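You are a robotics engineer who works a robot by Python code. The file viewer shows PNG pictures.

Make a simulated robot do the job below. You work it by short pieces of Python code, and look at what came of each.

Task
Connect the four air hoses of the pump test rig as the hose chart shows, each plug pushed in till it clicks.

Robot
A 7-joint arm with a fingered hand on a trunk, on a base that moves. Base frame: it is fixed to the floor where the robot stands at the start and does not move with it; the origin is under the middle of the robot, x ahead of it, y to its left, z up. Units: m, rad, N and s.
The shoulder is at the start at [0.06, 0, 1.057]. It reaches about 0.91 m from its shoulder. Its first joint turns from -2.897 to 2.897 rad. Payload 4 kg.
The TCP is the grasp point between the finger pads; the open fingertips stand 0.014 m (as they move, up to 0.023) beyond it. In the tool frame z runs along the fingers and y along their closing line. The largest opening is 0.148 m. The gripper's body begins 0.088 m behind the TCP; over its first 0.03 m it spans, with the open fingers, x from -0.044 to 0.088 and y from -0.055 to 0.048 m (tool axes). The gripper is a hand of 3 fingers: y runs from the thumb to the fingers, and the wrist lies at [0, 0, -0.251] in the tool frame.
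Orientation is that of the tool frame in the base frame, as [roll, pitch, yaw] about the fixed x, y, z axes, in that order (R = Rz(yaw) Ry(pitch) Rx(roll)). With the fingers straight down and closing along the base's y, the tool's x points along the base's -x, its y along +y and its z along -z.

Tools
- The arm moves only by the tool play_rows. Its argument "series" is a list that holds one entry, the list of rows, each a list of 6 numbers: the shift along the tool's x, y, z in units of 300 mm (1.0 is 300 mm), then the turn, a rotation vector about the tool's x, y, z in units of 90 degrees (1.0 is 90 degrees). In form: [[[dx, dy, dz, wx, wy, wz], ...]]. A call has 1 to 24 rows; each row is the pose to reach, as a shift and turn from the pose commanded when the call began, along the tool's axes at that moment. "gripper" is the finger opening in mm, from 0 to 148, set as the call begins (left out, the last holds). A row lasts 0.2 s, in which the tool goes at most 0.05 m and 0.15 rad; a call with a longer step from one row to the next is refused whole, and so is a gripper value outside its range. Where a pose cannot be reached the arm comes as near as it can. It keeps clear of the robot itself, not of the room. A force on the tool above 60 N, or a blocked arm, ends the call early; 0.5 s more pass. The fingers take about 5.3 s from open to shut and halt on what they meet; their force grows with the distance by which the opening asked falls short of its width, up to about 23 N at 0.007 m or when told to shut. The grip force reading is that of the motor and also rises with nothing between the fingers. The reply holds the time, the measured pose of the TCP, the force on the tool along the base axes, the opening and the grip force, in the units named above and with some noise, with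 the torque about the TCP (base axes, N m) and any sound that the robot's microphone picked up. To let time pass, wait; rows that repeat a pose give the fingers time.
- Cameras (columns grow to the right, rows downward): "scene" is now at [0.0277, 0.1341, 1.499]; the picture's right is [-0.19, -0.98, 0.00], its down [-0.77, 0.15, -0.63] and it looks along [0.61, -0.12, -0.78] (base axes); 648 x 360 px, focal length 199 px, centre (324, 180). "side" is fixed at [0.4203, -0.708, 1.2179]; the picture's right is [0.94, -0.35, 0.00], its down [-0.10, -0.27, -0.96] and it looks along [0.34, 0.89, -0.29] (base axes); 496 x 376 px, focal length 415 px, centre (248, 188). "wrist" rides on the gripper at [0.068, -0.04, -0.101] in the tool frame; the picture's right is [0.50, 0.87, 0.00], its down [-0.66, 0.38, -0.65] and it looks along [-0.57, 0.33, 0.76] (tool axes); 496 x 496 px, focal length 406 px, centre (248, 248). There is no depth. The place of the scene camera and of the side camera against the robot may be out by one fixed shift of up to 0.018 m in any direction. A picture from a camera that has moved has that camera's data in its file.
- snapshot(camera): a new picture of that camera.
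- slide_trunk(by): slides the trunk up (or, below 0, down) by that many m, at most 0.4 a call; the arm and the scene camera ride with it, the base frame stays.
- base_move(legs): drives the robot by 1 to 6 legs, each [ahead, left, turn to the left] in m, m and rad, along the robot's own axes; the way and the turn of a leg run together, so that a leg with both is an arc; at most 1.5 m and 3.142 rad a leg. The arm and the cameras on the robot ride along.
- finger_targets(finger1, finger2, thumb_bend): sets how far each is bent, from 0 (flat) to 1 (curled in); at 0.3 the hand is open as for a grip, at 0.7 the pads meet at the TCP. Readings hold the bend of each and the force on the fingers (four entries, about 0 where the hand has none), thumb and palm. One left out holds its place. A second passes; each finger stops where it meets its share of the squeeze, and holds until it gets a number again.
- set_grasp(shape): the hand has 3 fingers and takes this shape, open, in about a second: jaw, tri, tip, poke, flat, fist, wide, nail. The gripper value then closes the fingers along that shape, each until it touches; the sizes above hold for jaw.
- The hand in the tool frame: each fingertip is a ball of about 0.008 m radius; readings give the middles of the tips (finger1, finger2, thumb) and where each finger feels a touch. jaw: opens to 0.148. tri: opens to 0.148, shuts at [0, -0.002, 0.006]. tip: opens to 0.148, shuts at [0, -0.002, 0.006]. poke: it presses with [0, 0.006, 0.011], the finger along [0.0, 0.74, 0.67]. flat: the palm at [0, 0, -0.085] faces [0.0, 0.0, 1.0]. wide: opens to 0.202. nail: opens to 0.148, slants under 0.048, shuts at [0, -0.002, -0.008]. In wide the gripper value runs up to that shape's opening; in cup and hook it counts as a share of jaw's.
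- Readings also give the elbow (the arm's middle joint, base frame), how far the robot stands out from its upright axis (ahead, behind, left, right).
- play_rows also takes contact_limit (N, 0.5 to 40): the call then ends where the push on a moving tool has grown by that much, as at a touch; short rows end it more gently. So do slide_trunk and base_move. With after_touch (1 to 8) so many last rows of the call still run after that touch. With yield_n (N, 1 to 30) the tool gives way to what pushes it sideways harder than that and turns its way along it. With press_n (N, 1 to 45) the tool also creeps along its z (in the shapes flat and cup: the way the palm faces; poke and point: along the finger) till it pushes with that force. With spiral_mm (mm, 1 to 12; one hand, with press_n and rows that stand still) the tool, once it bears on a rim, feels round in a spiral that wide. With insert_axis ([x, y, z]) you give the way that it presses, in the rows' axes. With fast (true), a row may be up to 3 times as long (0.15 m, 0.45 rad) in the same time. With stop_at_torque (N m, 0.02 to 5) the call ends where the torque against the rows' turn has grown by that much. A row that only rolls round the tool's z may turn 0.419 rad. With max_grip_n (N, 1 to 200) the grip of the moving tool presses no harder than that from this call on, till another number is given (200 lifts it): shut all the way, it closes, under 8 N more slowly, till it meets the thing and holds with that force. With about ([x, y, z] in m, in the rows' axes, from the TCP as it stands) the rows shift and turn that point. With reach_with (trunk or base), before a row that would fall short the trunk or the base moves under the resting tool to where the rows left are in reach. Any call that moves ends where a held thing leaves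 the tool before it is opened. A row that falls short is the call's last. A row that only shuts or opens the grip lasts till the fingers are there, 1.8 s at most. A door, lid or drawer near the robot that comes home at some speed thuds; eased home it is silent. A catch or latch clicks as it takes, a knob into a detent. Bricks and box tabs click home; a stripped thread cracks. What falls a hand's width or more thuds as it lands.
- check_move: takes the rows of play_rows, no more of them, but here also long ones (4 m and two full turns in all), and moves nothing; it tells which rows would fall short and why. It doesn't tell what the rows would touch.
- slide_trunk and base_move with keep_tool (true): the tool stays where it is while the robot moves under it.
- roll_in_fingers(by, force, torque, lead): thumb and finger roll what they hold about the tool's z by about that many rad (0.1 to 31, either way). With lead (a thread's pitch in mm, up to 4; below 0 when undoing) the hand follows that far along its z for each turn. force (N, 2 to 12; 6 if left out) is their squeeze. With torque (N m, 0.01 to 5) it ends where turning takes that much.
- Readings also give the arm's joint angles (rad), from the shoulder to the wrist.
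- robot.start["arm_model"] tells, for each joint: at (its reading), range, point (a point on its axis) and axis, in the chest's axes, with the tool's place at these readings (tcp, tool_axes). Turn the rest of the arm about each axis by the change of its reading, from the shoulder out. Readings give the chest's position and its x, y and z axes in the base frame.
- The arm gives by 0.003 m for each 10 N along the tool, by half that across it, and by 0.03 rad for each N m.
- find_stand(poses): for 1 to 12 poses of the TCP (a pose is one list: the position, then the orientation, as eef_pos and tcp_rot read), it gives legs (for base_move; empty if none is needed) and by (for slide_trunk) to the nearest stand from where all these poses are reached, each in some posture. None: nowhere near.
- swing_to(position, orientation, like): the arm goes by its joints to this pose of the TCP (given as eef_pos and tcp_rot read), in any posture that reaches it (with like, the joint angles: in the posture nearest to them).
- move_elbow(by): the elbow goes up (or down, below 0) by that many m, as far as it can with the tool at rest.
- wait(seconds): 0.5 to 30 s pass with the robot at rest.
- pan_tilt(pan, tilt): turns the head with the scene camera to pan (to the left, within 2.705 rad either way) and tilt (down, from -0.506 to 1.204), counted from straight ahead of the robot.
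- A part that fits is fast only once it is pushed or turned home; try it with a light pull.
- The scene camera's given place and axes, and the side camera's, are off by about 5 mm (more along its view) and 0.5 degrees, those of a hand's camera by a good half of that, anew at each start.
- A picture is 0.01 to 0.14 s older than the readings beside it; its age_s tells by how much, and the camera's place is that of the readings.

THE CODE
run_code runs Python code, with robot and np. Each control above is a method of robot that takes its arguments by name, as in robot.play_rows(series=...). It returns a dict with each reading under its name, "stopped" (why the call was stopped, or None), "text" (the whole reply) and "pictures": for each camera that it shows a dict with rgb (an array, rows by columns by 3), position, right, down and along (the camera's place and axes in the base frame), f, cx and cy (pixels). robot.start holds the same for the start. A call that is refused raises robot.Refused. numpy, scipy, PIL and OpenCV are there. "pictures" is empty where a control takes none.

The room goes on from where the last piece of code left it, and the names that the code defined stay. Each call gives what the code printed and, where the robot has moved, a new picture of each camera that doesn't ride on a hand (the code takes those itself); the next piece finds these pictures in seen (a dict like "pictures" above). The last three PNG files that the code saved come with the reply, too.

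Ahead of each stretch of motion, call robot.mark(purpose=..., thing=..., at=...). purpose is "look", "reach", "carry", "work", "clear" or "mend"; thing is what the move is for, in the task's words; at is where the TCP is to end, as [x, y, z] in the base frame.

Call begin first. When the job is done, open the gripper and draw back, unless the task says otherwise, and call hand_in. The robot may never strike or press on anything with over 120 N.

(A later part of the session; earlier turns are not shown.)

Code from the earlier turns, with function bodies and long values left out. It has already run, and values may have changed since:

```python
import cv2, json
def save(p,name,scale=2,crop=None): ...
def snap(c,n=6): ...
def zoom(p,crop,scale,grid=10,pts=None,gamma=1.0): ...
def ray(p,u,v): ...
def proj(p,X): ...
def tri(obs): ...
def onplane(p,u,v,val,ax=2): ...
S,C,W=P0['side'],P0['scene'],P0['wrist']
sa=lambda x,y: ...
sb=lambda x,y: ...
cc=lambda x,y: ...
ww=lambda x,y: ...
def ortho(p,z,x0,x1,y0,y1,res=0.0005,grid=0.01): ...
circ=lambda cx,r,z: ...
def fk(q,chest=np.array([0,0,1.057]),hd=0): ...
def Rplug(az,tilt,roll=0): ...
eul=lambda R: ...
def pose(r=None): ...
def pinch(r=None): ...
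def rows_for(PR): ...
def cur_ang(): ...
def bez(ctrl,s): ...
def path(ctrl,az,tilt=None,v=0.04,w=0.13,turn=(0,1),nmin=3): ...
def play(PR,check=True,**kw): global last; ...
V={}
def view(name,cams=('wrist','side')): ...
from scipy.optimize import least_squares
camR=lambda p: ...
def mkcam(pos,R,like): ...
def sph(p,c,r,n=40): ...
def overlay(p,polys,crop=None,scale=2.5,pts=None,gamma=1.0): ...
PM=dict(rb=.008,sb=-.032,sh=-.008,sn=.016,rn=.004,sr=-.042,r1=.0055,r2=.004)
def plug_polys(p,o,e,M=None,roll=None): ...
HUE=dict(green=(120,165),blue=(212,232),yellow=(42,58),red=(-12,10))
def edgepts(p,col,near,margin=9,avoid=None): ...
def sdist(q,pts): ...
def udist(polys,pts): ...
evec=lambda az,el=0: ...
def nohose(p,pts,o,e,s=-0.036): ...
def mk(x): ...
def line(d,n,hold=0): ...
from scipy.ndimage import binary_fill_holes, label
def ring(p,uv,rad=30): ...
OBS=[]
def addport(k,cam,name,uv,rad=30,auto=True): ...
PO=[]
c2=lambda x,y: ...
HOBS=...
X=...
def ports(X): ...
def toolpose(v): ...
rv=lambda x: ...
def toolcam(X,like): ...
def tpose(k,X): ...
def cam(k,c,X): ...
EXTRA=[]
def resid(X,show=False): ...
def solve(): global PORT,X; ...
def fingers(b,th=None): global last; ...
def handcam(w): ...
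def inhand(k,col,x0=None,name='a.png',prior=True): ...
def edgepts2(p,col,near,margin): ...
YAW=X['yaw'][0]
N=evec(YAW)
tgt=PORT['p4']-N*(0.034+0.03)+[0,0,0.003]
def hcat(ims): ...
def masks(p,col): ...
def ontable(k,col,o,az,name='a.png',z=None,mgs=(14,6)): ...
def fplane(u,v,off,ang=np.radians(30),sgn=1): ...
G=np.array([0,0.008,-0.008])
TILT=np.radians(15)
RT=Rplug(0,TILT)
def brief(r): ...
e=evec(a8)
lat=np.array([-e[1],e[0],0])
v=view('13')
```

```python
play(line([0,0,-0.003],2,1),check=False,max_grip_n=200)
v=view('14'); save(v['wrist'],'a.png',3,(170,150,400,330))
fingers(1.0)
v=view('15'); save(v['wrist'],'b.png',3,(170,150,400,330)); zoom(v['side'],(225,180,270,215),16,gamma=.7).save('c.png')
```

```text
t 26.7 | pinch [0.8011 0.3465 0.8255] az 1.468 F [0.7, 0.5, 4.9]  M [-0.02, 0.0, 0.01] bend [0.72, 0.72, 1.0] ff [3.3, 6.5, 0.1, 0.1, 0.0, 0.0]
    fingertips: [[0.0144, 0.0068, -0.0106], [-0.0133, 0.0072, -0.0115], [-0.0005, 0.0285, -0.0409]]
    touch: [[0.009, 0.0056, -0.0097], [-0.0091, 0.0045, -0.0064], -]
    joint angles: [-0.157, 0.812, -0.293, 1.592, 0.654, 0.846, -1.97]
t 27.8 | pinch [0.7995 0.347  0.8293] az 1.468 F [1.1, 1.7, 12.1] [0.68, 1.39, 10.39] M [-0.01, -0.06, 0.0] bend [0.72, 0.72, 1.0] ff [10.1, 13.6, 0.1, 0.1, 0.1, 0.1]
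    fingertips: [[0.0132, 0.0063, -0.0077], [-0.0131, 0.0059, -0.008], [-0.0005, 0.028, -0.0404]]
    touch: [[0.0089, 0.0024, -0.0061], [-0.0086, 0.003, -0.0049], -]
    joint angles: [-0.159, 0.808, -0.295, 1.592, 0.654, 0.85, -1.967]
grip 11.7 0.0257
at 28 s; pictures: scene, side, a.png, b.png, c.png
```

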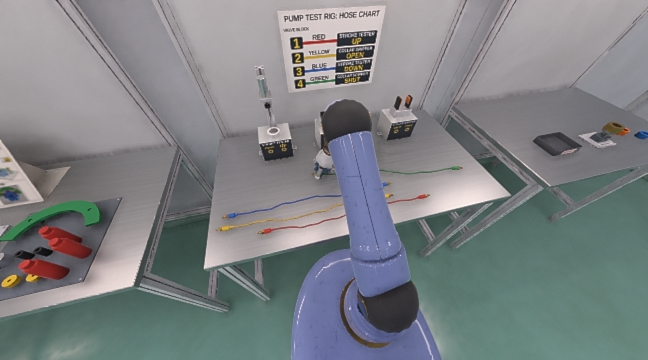

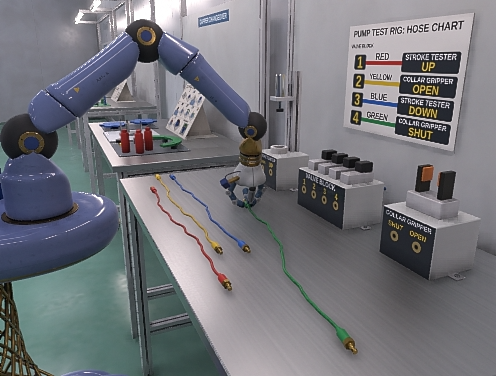

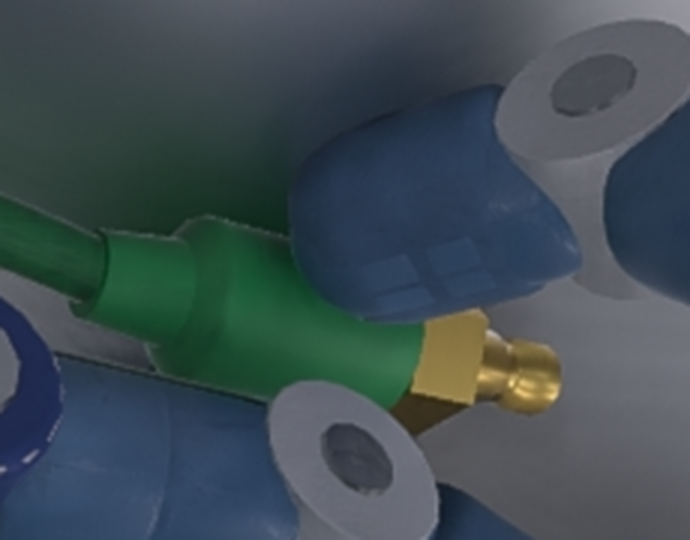

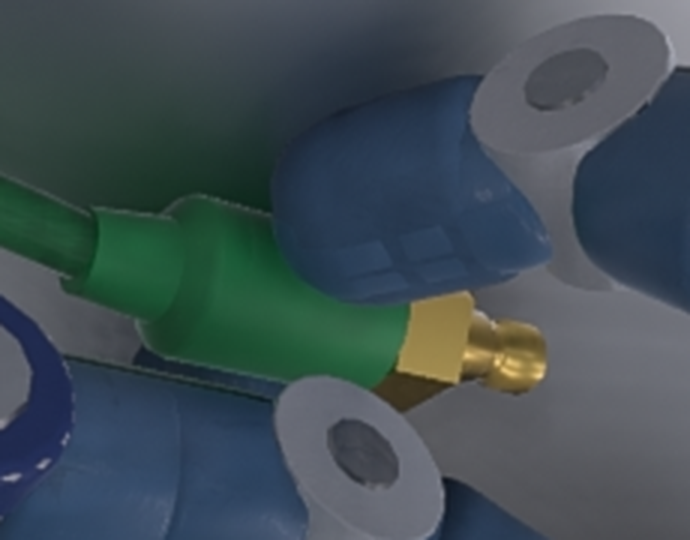

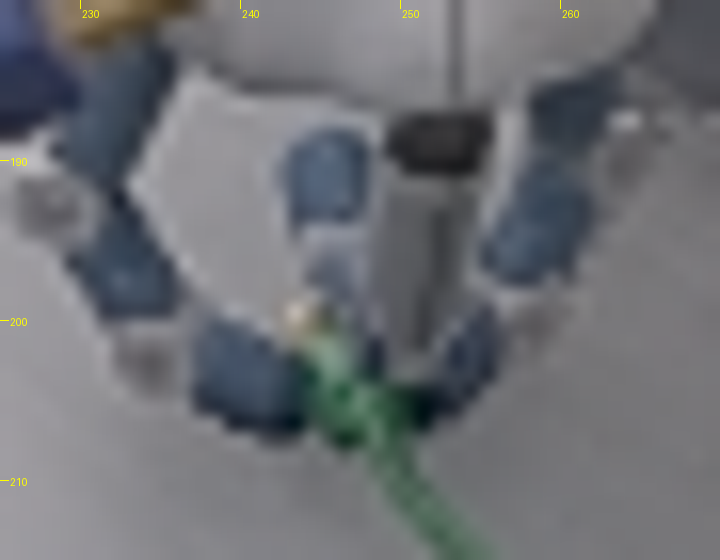

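```python
robot.mark(purpose='carry',thing='green hose plug to valve block port 4',at=[float(x) for x in tgt-Rplug(YAW,TILT)@G])
p,R=pose()
play([(p+[0,0,z],R) for z in (0.003,0.008,0.015,0.022,0.026)],check=False)
v=view('16'); save(v['wrist'],'b.png',3,(170,150,400,330)); zoom(v['side'],(225,170,270,215),16,gamma=.7).save('c.png'); save(v['wrist'],'a.png',2)
```

```text
t 29.3 | pinch [0.7996 0.347  0.8487] az 1.468 F [0.3, 0.6, 0.0]  M [-0.03, 0.02, 0.01] bend [0.72, 0.71, 1.0] ff [5.9, 5.8, 0.0, 0.1, 0.0, 0.0]
    fingertips: [[0.013, 0.0053, -0.0078], [-0.0134, 0.0053, -0.0068], [0.0002, 0.0283, -0.0416]]
    touch: [[0.0075, 0.006, -0.0084], [-0.0071, 0.0049, -0.0064], -]
    joint angles: [-0.169, 0.77, -0.305, 1.593, 0.628, 0.885, -1.939]
at 29 s; pictures: scene, side, b.png, c.png, a.png
```

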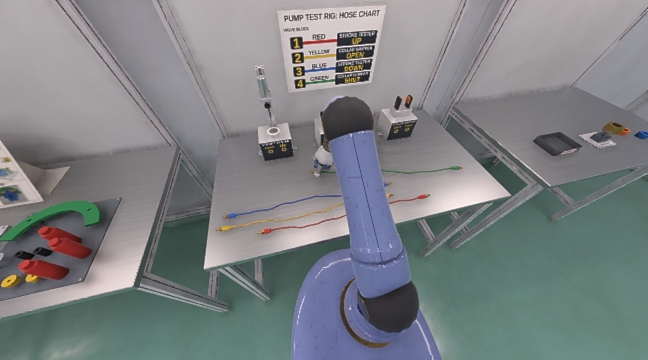

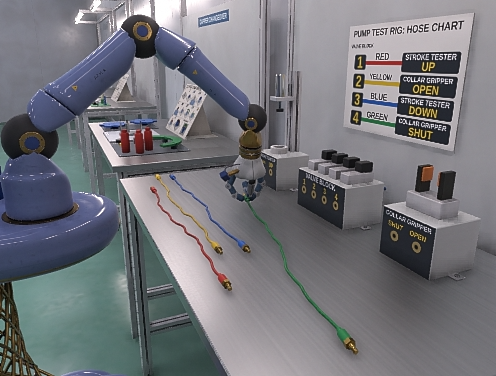

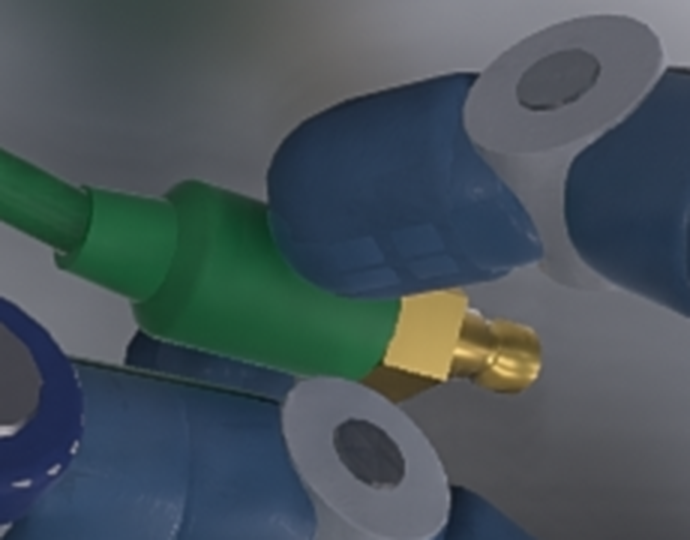

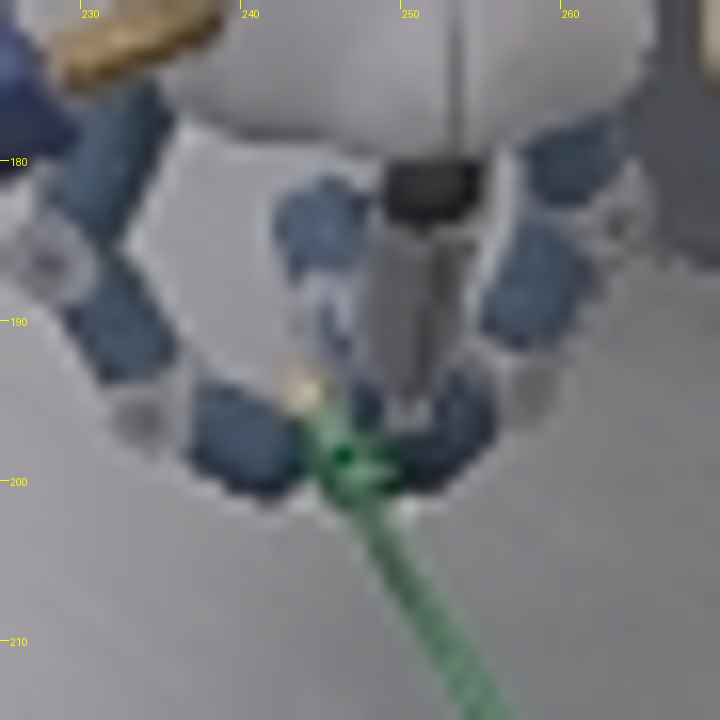

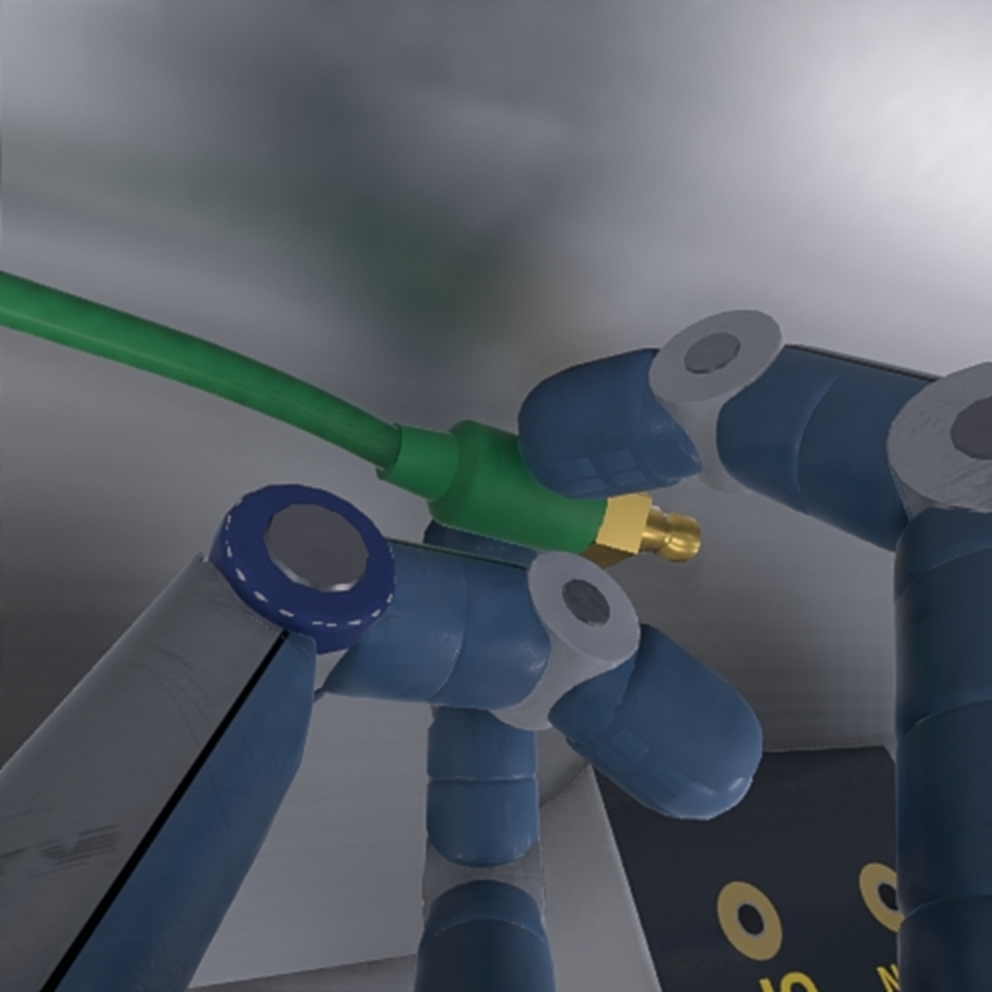

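```python
PM.update(rb=.0076,sb=-.0300,sh=-.0075,sn=.017,rn=.0039,r1=.0056,r2=.0044,sr=-.040)
def plug_polys(p,o,e,M=None,roll=None):
    M=M or PM
    a=np.cross(e,[0,0,1.]);a/=np.linalg.norm(a);b=np.cross(e,a)
    def ring(s,r,n=24,ph=0):
        t=np.arange(n)*2*np.pi/n+ph; return o+s*e+r*(np.outer(np.cos(t),a)+np.outer(np.sin(t),b))
    hx=[ring(M['sh'],M['rb']*1.06),ring(0,M['rb']*1.06)] if roll is None else [ring(M['sh'],M['rb']*1.12,6,roll),ring(0,M['rb']*1.12,6,roll)]
    parts=[[ring(M['sb']-.002,M['r1']),ring(M['sb'],M['rb']),ring(M['sh'],M['rb'])],[ring(M['sr'],M['r2']),ring(M['sb']-.002,M['r1'])],hx,[ring(0,.0037),ring(.007,.0037)],[ring(.0085,.003),ring(.011,M['rn']),ring(M['sn']-.002,M['rn']),ring(M['sn'],M['rn']-.0012)]]
    out=[]
    for q in parts:
        uv=proj(p,np.vstack(q)); out.append(uv[cv2.convexHull(uv.astype(np.float32),returnPoints=False)[:,0]])
    return out
def airpts(p,col,near,margin):
    a=np.asarray(p['rgb'],np.float32)/255; h,s,v=cv2.split(cv2.cvtColor(a,cv2.COLOR_RGB2HSV)); h=np.where(h>300,h-360,h)
    c=(h>HUE[col][0])&(h<HUE[col][1])&(s>(0.60 if col=='blue' else 0.40)); br=(h>18)&(h<62)&(s>0.28); fing=(h>190)&(h<250)&(s>0.27)&~c
    m=cv2.morphologyEx((c|br).astype(np.uint8),cv2.MORPH_CLOSE,np.ones((3,3),np.uint8)); roi=np.zeros_like(m)
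    for q in near: cv2.fillConvexPoly(roi,np.round(q-.5).astype(np.int32),1)
    roi=cv2.dilate(roi,np.ones((2*margin+1,)*2,np.uint8)); m=binary_fill_holes(m&cv2.dilate(roi,np.ones((9,9),np.uint8))).astype(np.uint8)
    big=cv2.resize(cv2.GaussianBlur(m.astype(np.float32),(0,0),.7),None,fx=4,fy=4)
    cs,_=cv2.findContours((big>.5).astype(np.uint8),cv2.RETR_EXTERNAL,cv2.CHAIN_APPROX_NONE)
    pts=(np.vstack([x[:,0] for x in cs if len(x)>60])[::4]+.5)/4
    f=cv2.dilate(cv2.morphologyEx(fing.astype(np.uint8),cv2.MORPH_OPEN,np.ones((7,7),np.uint8)),np.ones((9,9),np.uint8)); f[255:,:262]=0
    f[270:,260:316]=1
    i=pts.astype(int); return pts[(roi[i[:,1],i[:,0]]>0)&(f[i[:,1],i[:,0]]==0)]
def inhand(k,col,x0=None,name='a.png',mgs=(14,5)):
    v=V[k]; c=handcam(v['wrist']); tips=(np.array(v['r']['fingertips'])[:2]-G)@RT.T; mid=tips.mean(0)
    x=np.array(x0 if x0 is not None else [0.018,0,-0.001,0,0,0.03])
    for mg in mgs:
        o,e=x[:3],evec(x[3],x[4]); pts=nohose(c,airpts(c,col,plug_polys(c,o,e),mg),o,e,-.039)
        def f(x):
            o,e=x[:3],evec(x[3],x[4]); q=o+e*(mid[0]-o[0])/e[0]
            return np.r_[(udist(plug_polys(c,o,e,PM,x[5]),pts)+.5),[(q[1]-mid[1])/.0008]*40,[x[3]/.08]*20]
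        s=min([least_squares(f,np.r_[x[:5],ph],loss='soft_l1' if mg>8 else 'cauchy',f_scale=.8,x_scale=[.001]*3+[.02,.02,.2]) for ph in (0,.35,.7)],key=lambda s:s.cost); x=s.x
    o,e=x[:3],evec(x[3],x[4]); print('in hand: shoulder',o,'yaw,pitch,roll',x[3:],'tips mid',mid,'tip',o+PM['sn']*e,'cost %.1f n %d'%(s.cost,len(pts)))
    overlay(c,plug_polys(c,o,e,PM,x[5]),(170,170,430,340),5).save(name); return x
x16=inhand('16','green')
```

```text
in hand: shoulder [ 0.0157 -0.0006 -0.002 ] yaw,pitch,roll [-0.0206  0.0379 -1.7455] tips mid [-0.0024 -0.0002 -0.0014] tip [ 0.0327 -0.0009 -0.0014] cost 34.8 n 197
at 29 s; pictures: a.png
```

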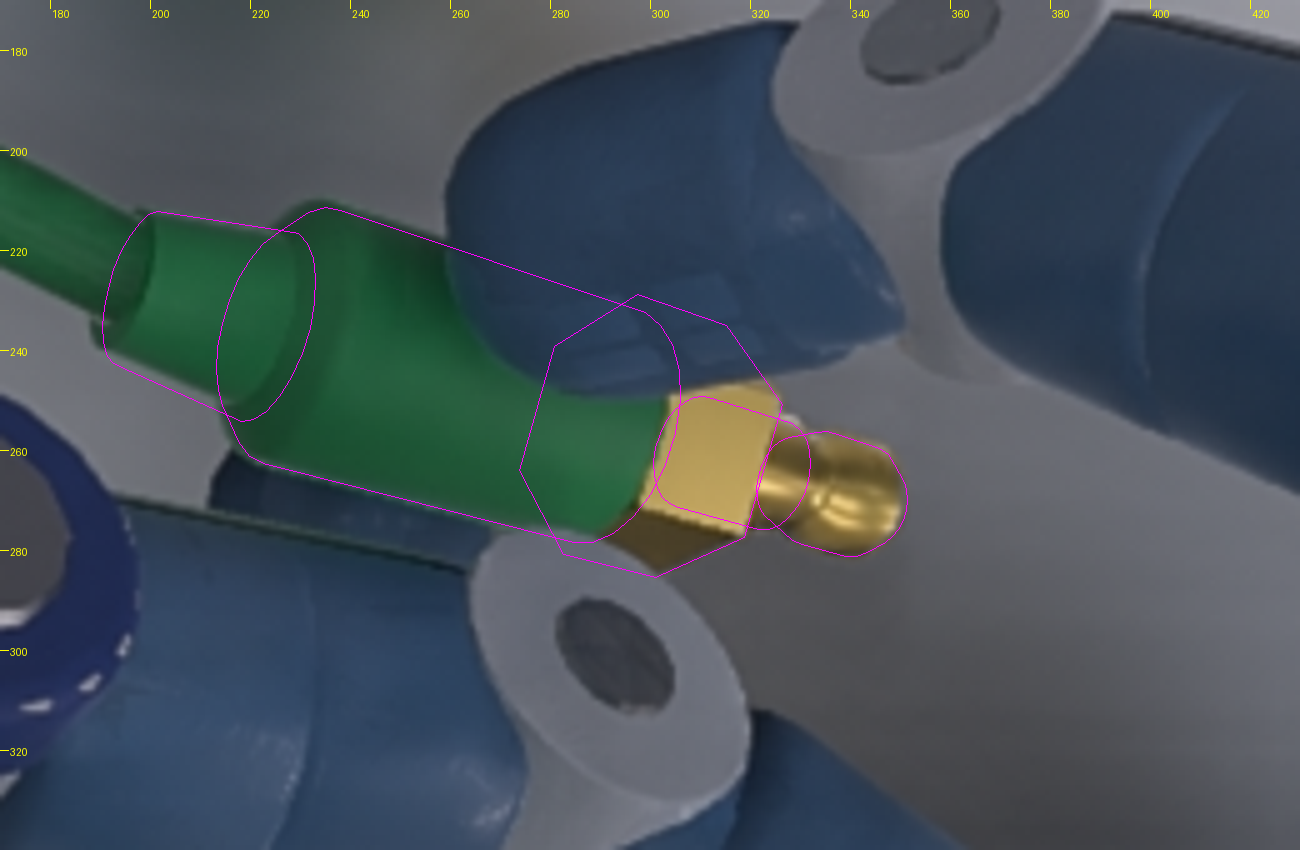

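```python
tgt=PORT['p4']-N*(0.033+0.022)+[0,0,0.0014]
PR=path([pinch()+[0,-0.03,0.05],tgt-N*0.07+[0,0,0.01]],YAW,v=0.03,w=0.11)
play(PR)
v=view('17'); x17=inhand('17','green',x16); save(v['wrist'],'b.png',2); zoom(v['side'],(270,160,360,235),12,gamma=.7).save('c.png')
```

```text
check: every row is in reach
fingertips at the last pose, as now bent (base frame): [[0.829, 0.133, 0.887], [0.83, 0.107, 0.886], [0.842, 0.121, 0.926]]
t 32.7 | pinch [0.8311 0.1204 0.8897] az 0.064 F [0.4, 0.0, -0.3]  M [0.01, 0.01, -0.01] bend [0.72, 0.71, 1.0] ff [5.8, 5.9, 0.1, 0.0, 0.0, 0.0]
    fingertips: [[0.013, 0.0053, -0.0078], [-0.0134, 0.0053, -0.0068], [0.0002, 0.0283, -0.0416]]
    touch: [[0.007, 0.0055, -0.0081], [-0.0083, 0.0043, -0.0064], -]
    joint angles: [-0.096, 0.791, -0.686, 1.571, 0.827, 0.819, -0.983]
in hand: shoulder [ 0.0156 -0.0005 -0.0016] yaw,pitch,roll [-0.0187  0.0577 -2.7857] tips mid [-0.0024 -0.0002 -0.0014] tip [ 0.0325 -0.0008 -0.0007] cost 34.5 n 198
at 33 s; pictures: scene, side, a.png, b.png, c.png
```

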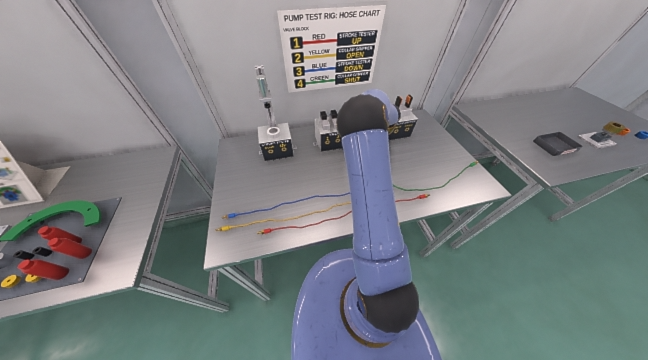

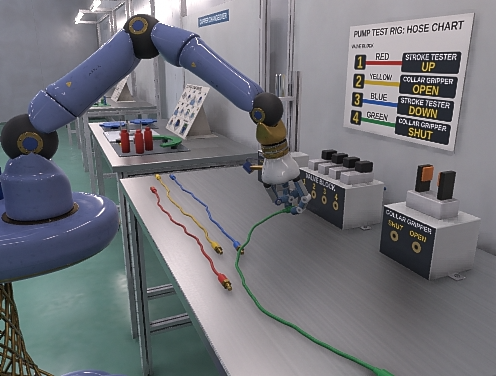

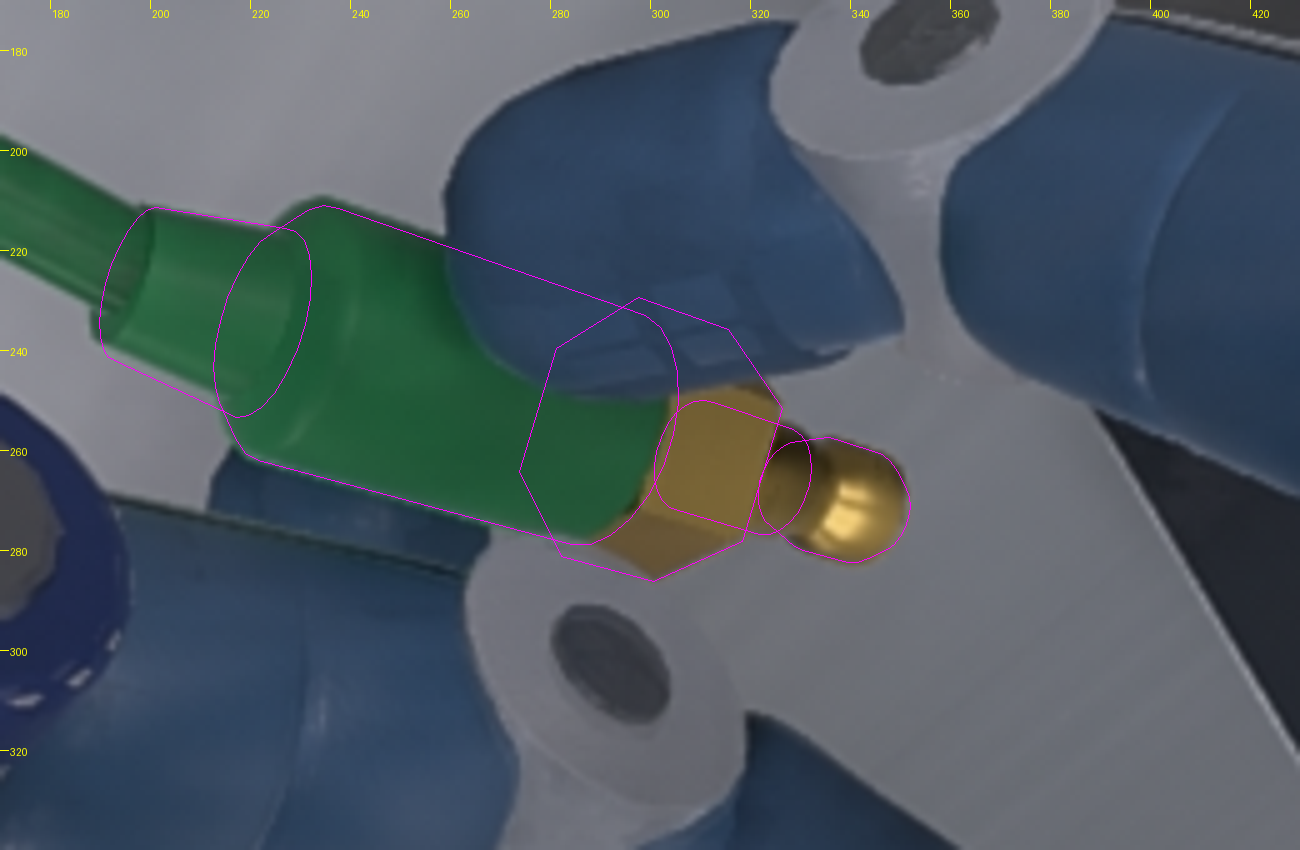

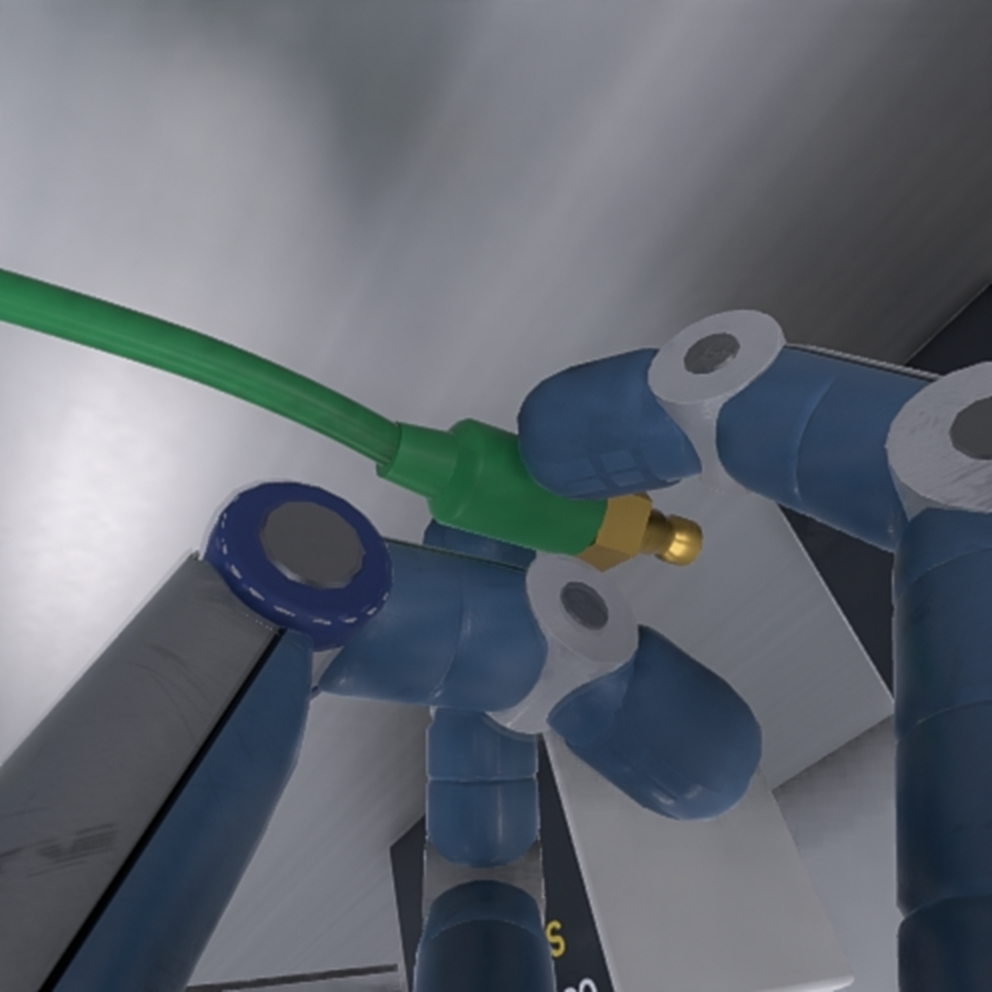

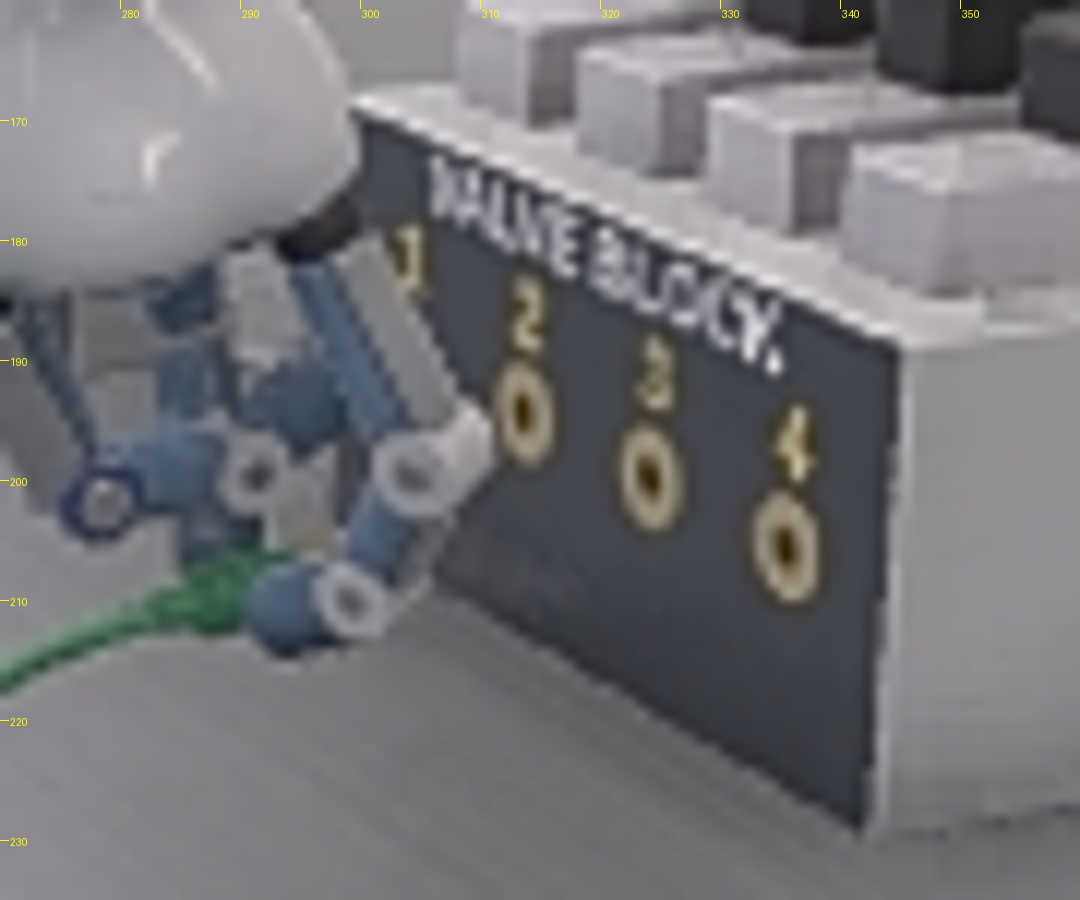

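```python
tgt=PORT['p4']-N*(0.033+0.020)+[0,0.0008,0.0]
play(path([tgt-N*0.03,tgt],YAW,v=0.03))
v=view('18'); x18=inhand('18','green',x17); save(v['wrist'],'b.png',2); zoom(v['side'],(290,165,360,235),14,gamma=.7).save('c.png')
print(proj(cam('18','wrist',X),PORT['p4']))
```

```text
check: every row is in reach
fingertips at the last pose, as now bent (base frame): [[0.902, 0.139, 0.873], [0.902, 0.113, 0.872], [0.915, 0.126, 0.912]]
t 34.6 | pinch [0.905  0.1244 0.8749] az 0.056 F [0.6, -0.5, -0.1]  M [-0.02, 0.0, 0.01] bend [0.72, 0.71, 1.0] ff [5.8, 5.9, 0.0, 0.1, 0.0, 0.0]
    fingertips: [[0.0126, 0.0049, -0.0069], [-0.0134, 0.0053, -0.0068], [0.0002, 0.0283, -0.0416]]
    touch: [[0.0064, 0.0057, -0.0083], [-0.0076, 0.0054, -0.0061], -]
    joint angles: [-0.033, 0.997, -0.66, 1.197, 0.808, 0.948, -0.799]
in hand: shoulder [ 0.0155 -0.0001 -0.0016] yaw,pitch,roll [0.0116 0.0642 3.4608] tips mid [-0.0025 -0.0004 -0.0019] tip [ 0.0325  0.0001 -0.0005] cost 43.7 n 204
[390.7359 283.4611]
at 35 s; pictures: scene, side, a.png, b.png, c.png
```

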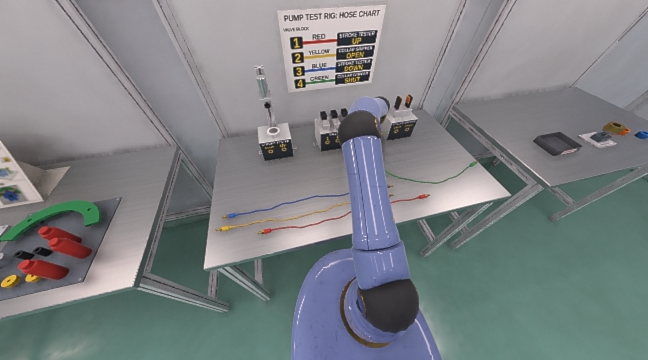

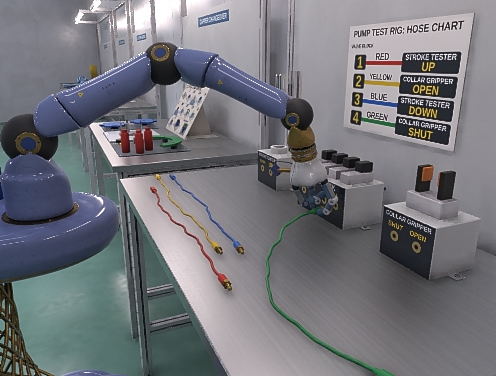

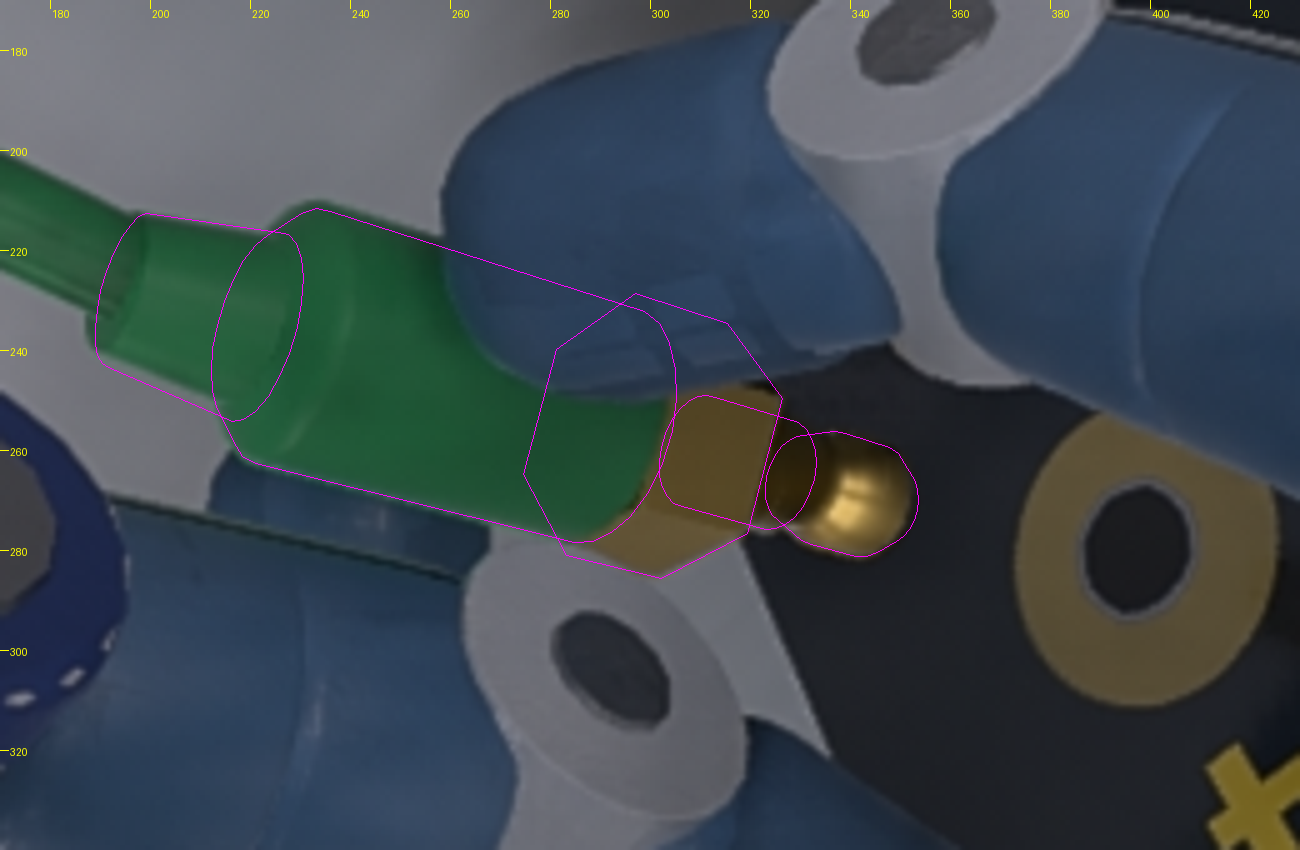

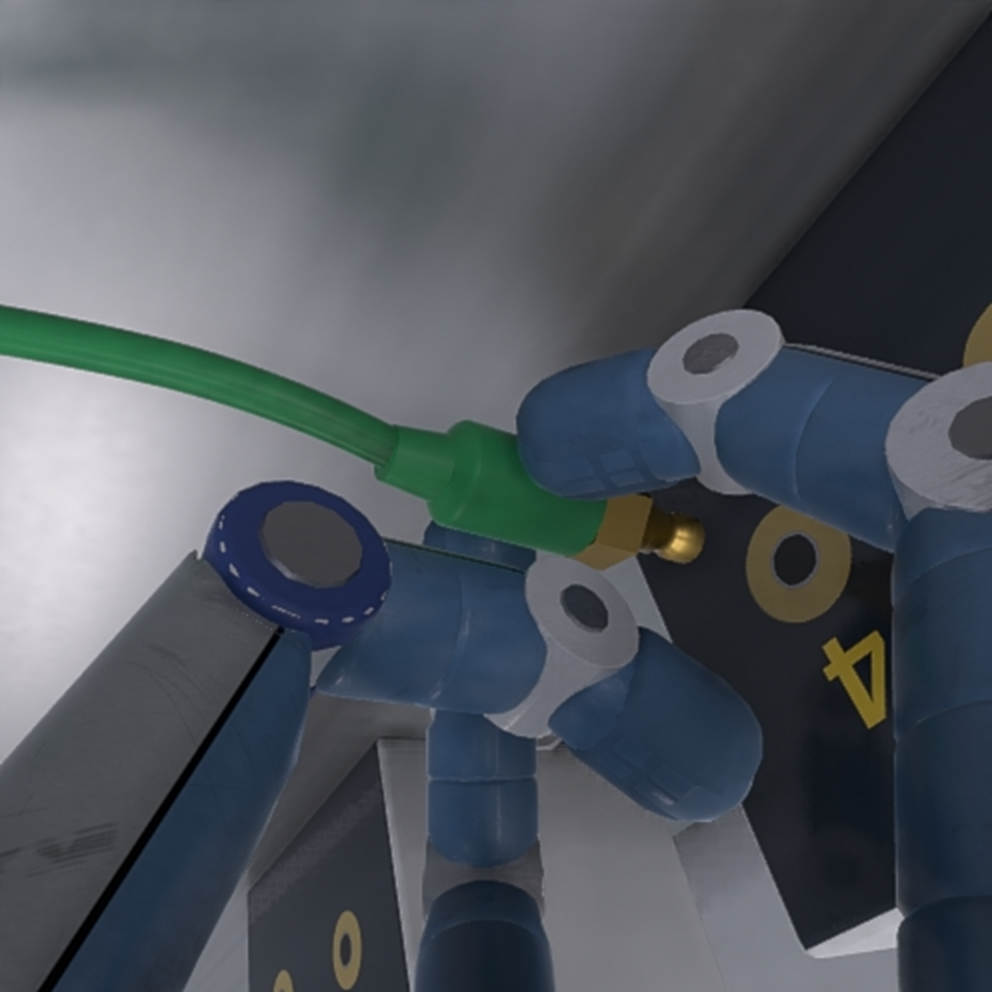

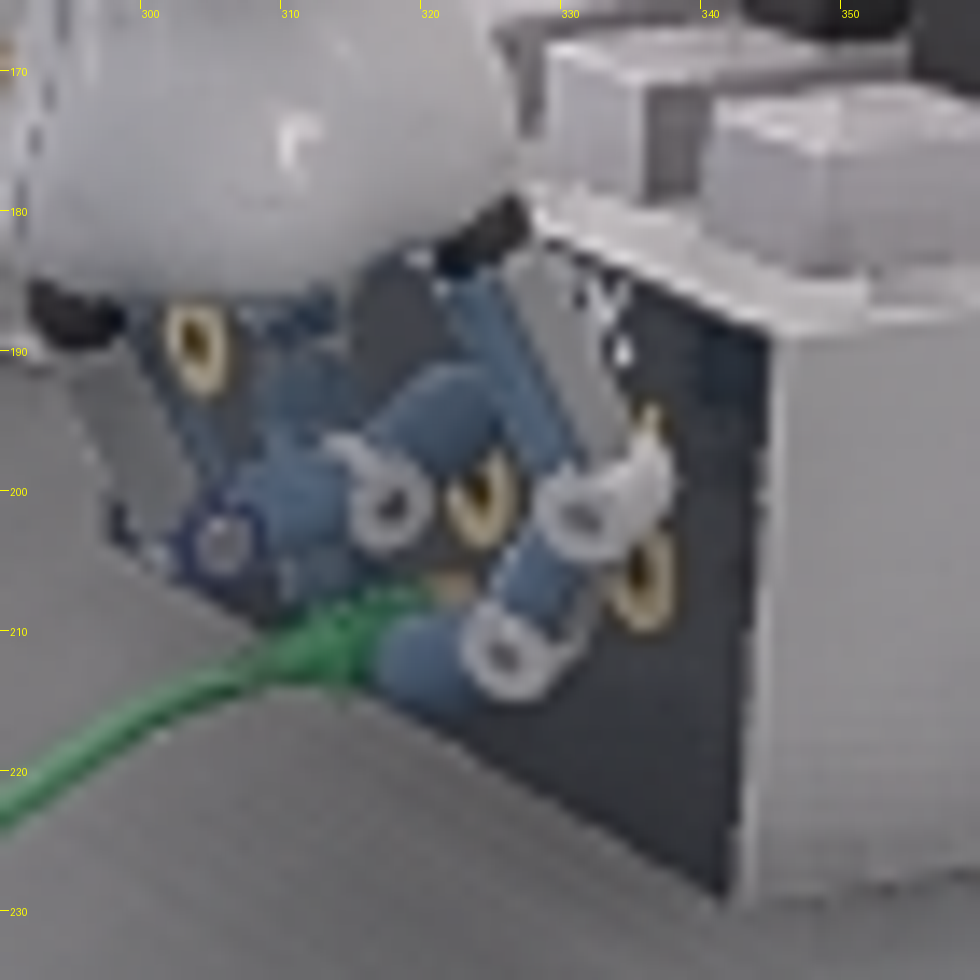

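```python
addport('18','wrist','p4',(170+1137/5,170+550/5),auto=False); addport('18','wrist','shut',(173.5,475),22)
addport('8','wrist','up',(370,431));addport('8','wrist','down',(437,423));addport('16','wrist','up',(374,460))
HOBS+=[('18',1,(290+432/14,165+665/14))]
import inspect
def resid(X,show=False):
    P=ports(X); o=np.r_[X['gp'][:2],X['zt']]; e=evec(X['gp'][2]); P['gk']=o+.0135*e; P['gb']=o-.0195*e; out=[]; cc_={}
    def cm(k,c):
        if (k,c) not in cc_: cc_[k,c]=cam(k,c,X)
        return cc_[k,c]
    for k,c,n,uv in OBS:
        d=proj(cm(k,c),P[n] if n in P else np.r_[X[n],X['zt']])-uv; out.append(d/(0.3 if n in P else 0.5))
        if show and np.abs(d).max()>0.7: print(k,c,n,d)
    for k,i,uv in HOBS:
        p,R=tpose(k,X); d=proj(cm('0','side'),p+R@V[k]['r']['fingertips'][i])-uv; out.append(d/.6)
        if show and np.abs(d).max()>0.7: print('hand',k,i,d)
    M=dict(PM,rb=X['pm'][0],sb=X['pm'][1],sn=X['pm'][2],sr=X['pm'][1]-.01)
    for k,pts in PO:
        d=udist(plug_polys(cm(k,'wrist'),o,e,M,0.03),pts[::4])+.6; out.append(np.tanh(d/1.2)*1.2/1.3)
    out+= [X['wrist']/[.002,.002,.004,.004,.004,.004],X['side']/[.012,.012,.015,.008,.008,.008],X['scene']/[.012,.012,.015,.008,.008,.008],(X['zt']-.8278)/.0006,X['fs']/.001,(X['sp']-[.05,.06])/.0003]
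    nx=evec(X['yaw'][0])[:2]; out.append([(X['st']-X['vb'])@nx/.002,(X['cg']-X['vb'])@nx/.002])
    for k in X:
        if k[0]=='n': out.append(X[k]/[.0007,.0007,.0007,.0015,.0015,.0015])
    # finger 2 lies in the camera's own plane of symmetry
    t=toolcam(X,W); out.append([(proj(t,[-.071,.041,.006])[0]-246.7)/.7,(proj(t,[-.0120,.00693,.006])[0]-246.8)/.7,(proj(t,[-.0346,.02,-.06])[0]-245)/.7])
    for f in EXTRA: out.append(f(X))
    return np.concatenate(out)
solve(); print(PORT)
def portinhand(k,n):
    p,R=tpose(k,X); return RT@(R.T@(PORT[n]-p)-G), RT@R.T@evec(X['yaw'][0])
print(portinhand('18','p4')); x18=inhand('18','green',x17)
```

```text
18 wrist p4 [397.4 280. ] [0. 0.]
18 wrist shut [173.5335 475.1394] [0.  0.1]
8 wrist up [370.4922 431.7939] [0.5 0.8]
8 wrist down [436.7467 423.034 ] [-0.3  0. ]
16 wrist up [374.8184 460.4606] [0.8 0.5]
0 scene redRk [ 0.931  -0.3746]
0 side gb [0.3277 1.2611]
hand 1 0 [ 0.5228 -0.7917]
cost 39.243204999341025
wrist [ 0.0006 -0.0003  0.0053 -0.0005 -0.0004 -0.0034] +- [0.0003 0.0007 0.001  0.0017 0.0015 0.0016]
side [-0.0111 -0.0006 -0.0059  0.0009  0.0006 -0.0038] +- [0.0028 0.0015 0.0021 0.0015 0.0025 0.0017]
scene [-0.001   0.0017 -0.0086 -0.0064  0.003  -0.0064] +- [0.0033 0.0037 0.0018 0.0038 0.0029 0.0015]
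yaw [0.0654] +- [0.0037]
zp [0.8748] +- [0.0007]
zt [0.8284] +- [0.0006]
vb [0.9534 0.2054] +- [0.0008 0.0006]
st [0.934  0.5162] +- [0.001  0.0009]
cg [ 0.9734 -0.1033] +- [0.001  0.0012]
sp [0.05   0.0602] +- [0.0002 0.0003]
gp [0.8017 0.367  1.4461] +- [0.0008 0.0006 0.0048]
pm [ 0.0076 -0.0295  0.0167] +- [0.0001 0.0004 0.0003]
fs [0.0005] +- [0.001]
{'p1': array([0.9485, 0.2802, 0.8748]), 'p2': array([0.9517, 0.2303, 0.8748]), 'p3': array([0.955 , 0.1805, 0.8748]), 'p4': array([0.9583, 0.1306, 0.8748]), 'down': array([0.9321, 0.5463, 0.8748]), 'up': array([0.936 , 0.4862, 0.8748]), 'shut': array([ 0.9715, -0.0732,  0.8748]), 'open': array([ 0.9754, -0.1333,  0.8748])}
(array([0.0535, 0.0035, 0.0007]), array([1.    , 0.0096, 0.0016]))
in hand: shoulder [ 0.0167 -0.0004 -0.003 ] yaw,pitch,roll [0.0001 0.0529 0.3875] tips mid [-0.0025 -0.0004 -0.0019] tip [ 0.0337 -0.0004 -0.0021] cost 41.4 n 203
at 35 s; pictures: a.png
```

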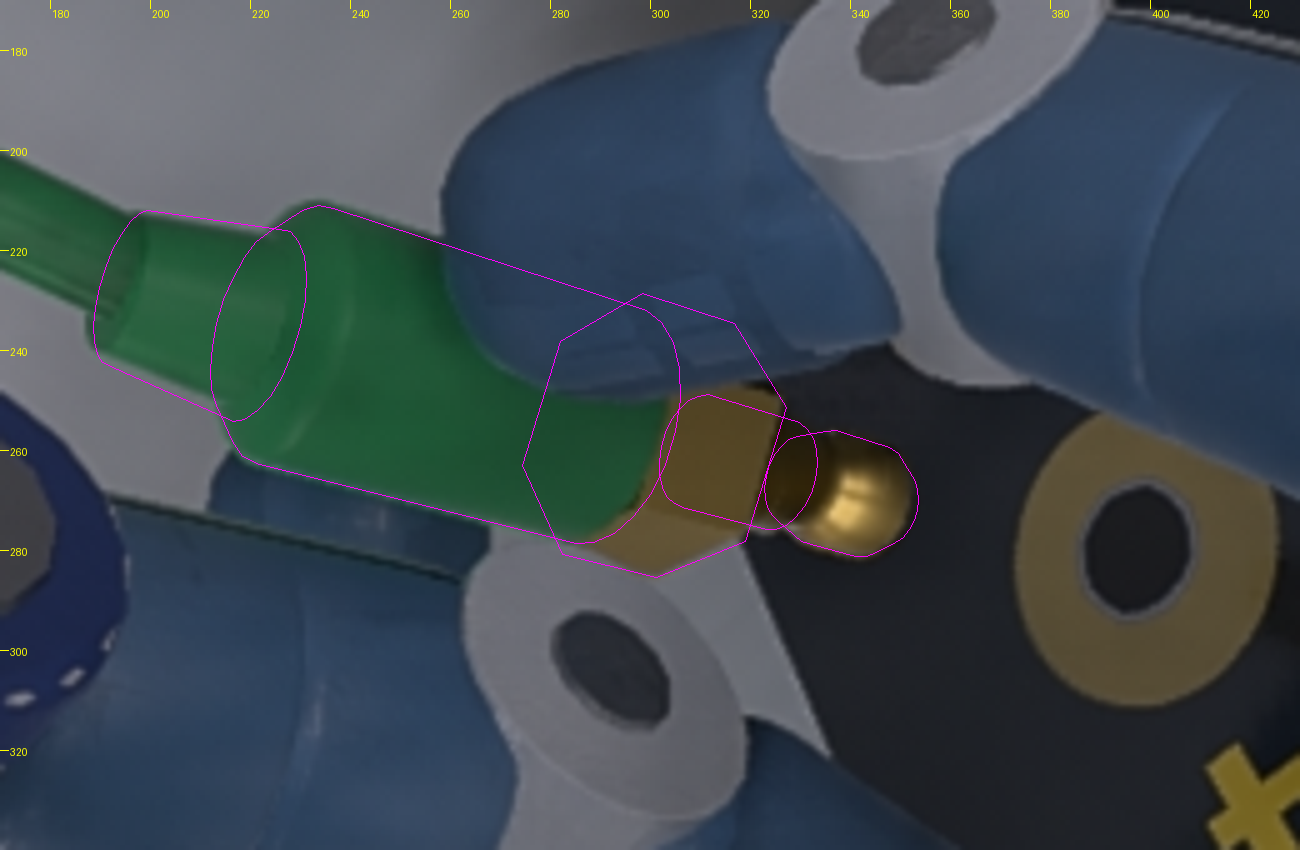

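```python
YAW=X['yaw'][0]; N=evec(YAW); LAT=np.array([-N[1],N[0],0])
def worldplug(k,x):
    p,R=tpose(k,X); Q=R@RT.T; return p+R@G+Q@x[:3],Q@evec(x[3],x[4])
def offset(k,x,n):
    o,e=worldplug(k,x); d=PORT[n]-(o+PM['sn']*e); print('port - tip (ahead,left,up)',np.array([d@N,d@LAT,d[2]]),'plug yaw,pitch',np.round([e@LAT,e[2]],3)); return d
def sideov(k,x,n,name='c.png'):
    c=cam(k,'side',X); uv=proj(c,PORT[n]).astype(int); overlay(c,plug_polys(c,*worldplug(k,x)) if x is not None else [],(uv[0]-50,uv[1]-30,uv[0]+20,uv[1]+25),14,gamma=.7).save(name)
d=offset('18',x18,'p4'); sideov('18',x18,'p4','b.png')
robot.mark(purpose='work',thing='green hose plug into valve block port 4',at=[float(x) for x in pose()[0]+d+N*0.017])
p,R=pose(); dl=d-N*(d@N); da=N*(d@N-0.003)
play([(p+dl*.6+da*.35,R),(p+dl+da*.75,R),(p+dl+da,R)],check=False)
v=view('19'); x19=inhand('19','green',x18); offset('19',x19,'p4'); sideov('19',x19,'p4')
```

```text
port - tip (ahead,left,up) [0.0198 0.0037 0.0028] plug yaw,pitch [-0.01   0.051]
t 35.4 | pinch [0.9202 0.13   0.8752] az 0.055 F [0.6, -1.2, -0.7]  M [-0.01, 0.0, 0.0] bend [0.72, 0.71, 1.0] ff [5.8, 5.9, 0.0, 0.0, 0.1, 0.0]
    fingertips: [[0.0126, 0.0049, -0.0069], [-0.0134, 0.0053, -0.0068], [0.0002, 0.0288, -0.042]]
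    touch: [[0.0067, 0.0052, -0.0086], [-0.0088, 0.0044, -0.0057], -]
    joint angles: [-0.026, 1.037, -0.66, 1.105, 0.798, 0.986, -0.745]
in hand: shoulder [ 0.0168 -0.0002 -0.0029] yaw,pitch,roll [ 0.0048  0.0526 -3.859 ] tips mid [-0.0025 -0.0004 -0.0019] tip [ 0.0337 -0.0002 -0.0021] cost 80.1 n 216
port - tip (ahead,left,up) [ 0.0042 -0.001   0.0014] plug yaw,pitch [-0.005  0.05 ]
at 36 s; pictures: scene, side, b.png, a.png, c.png
```

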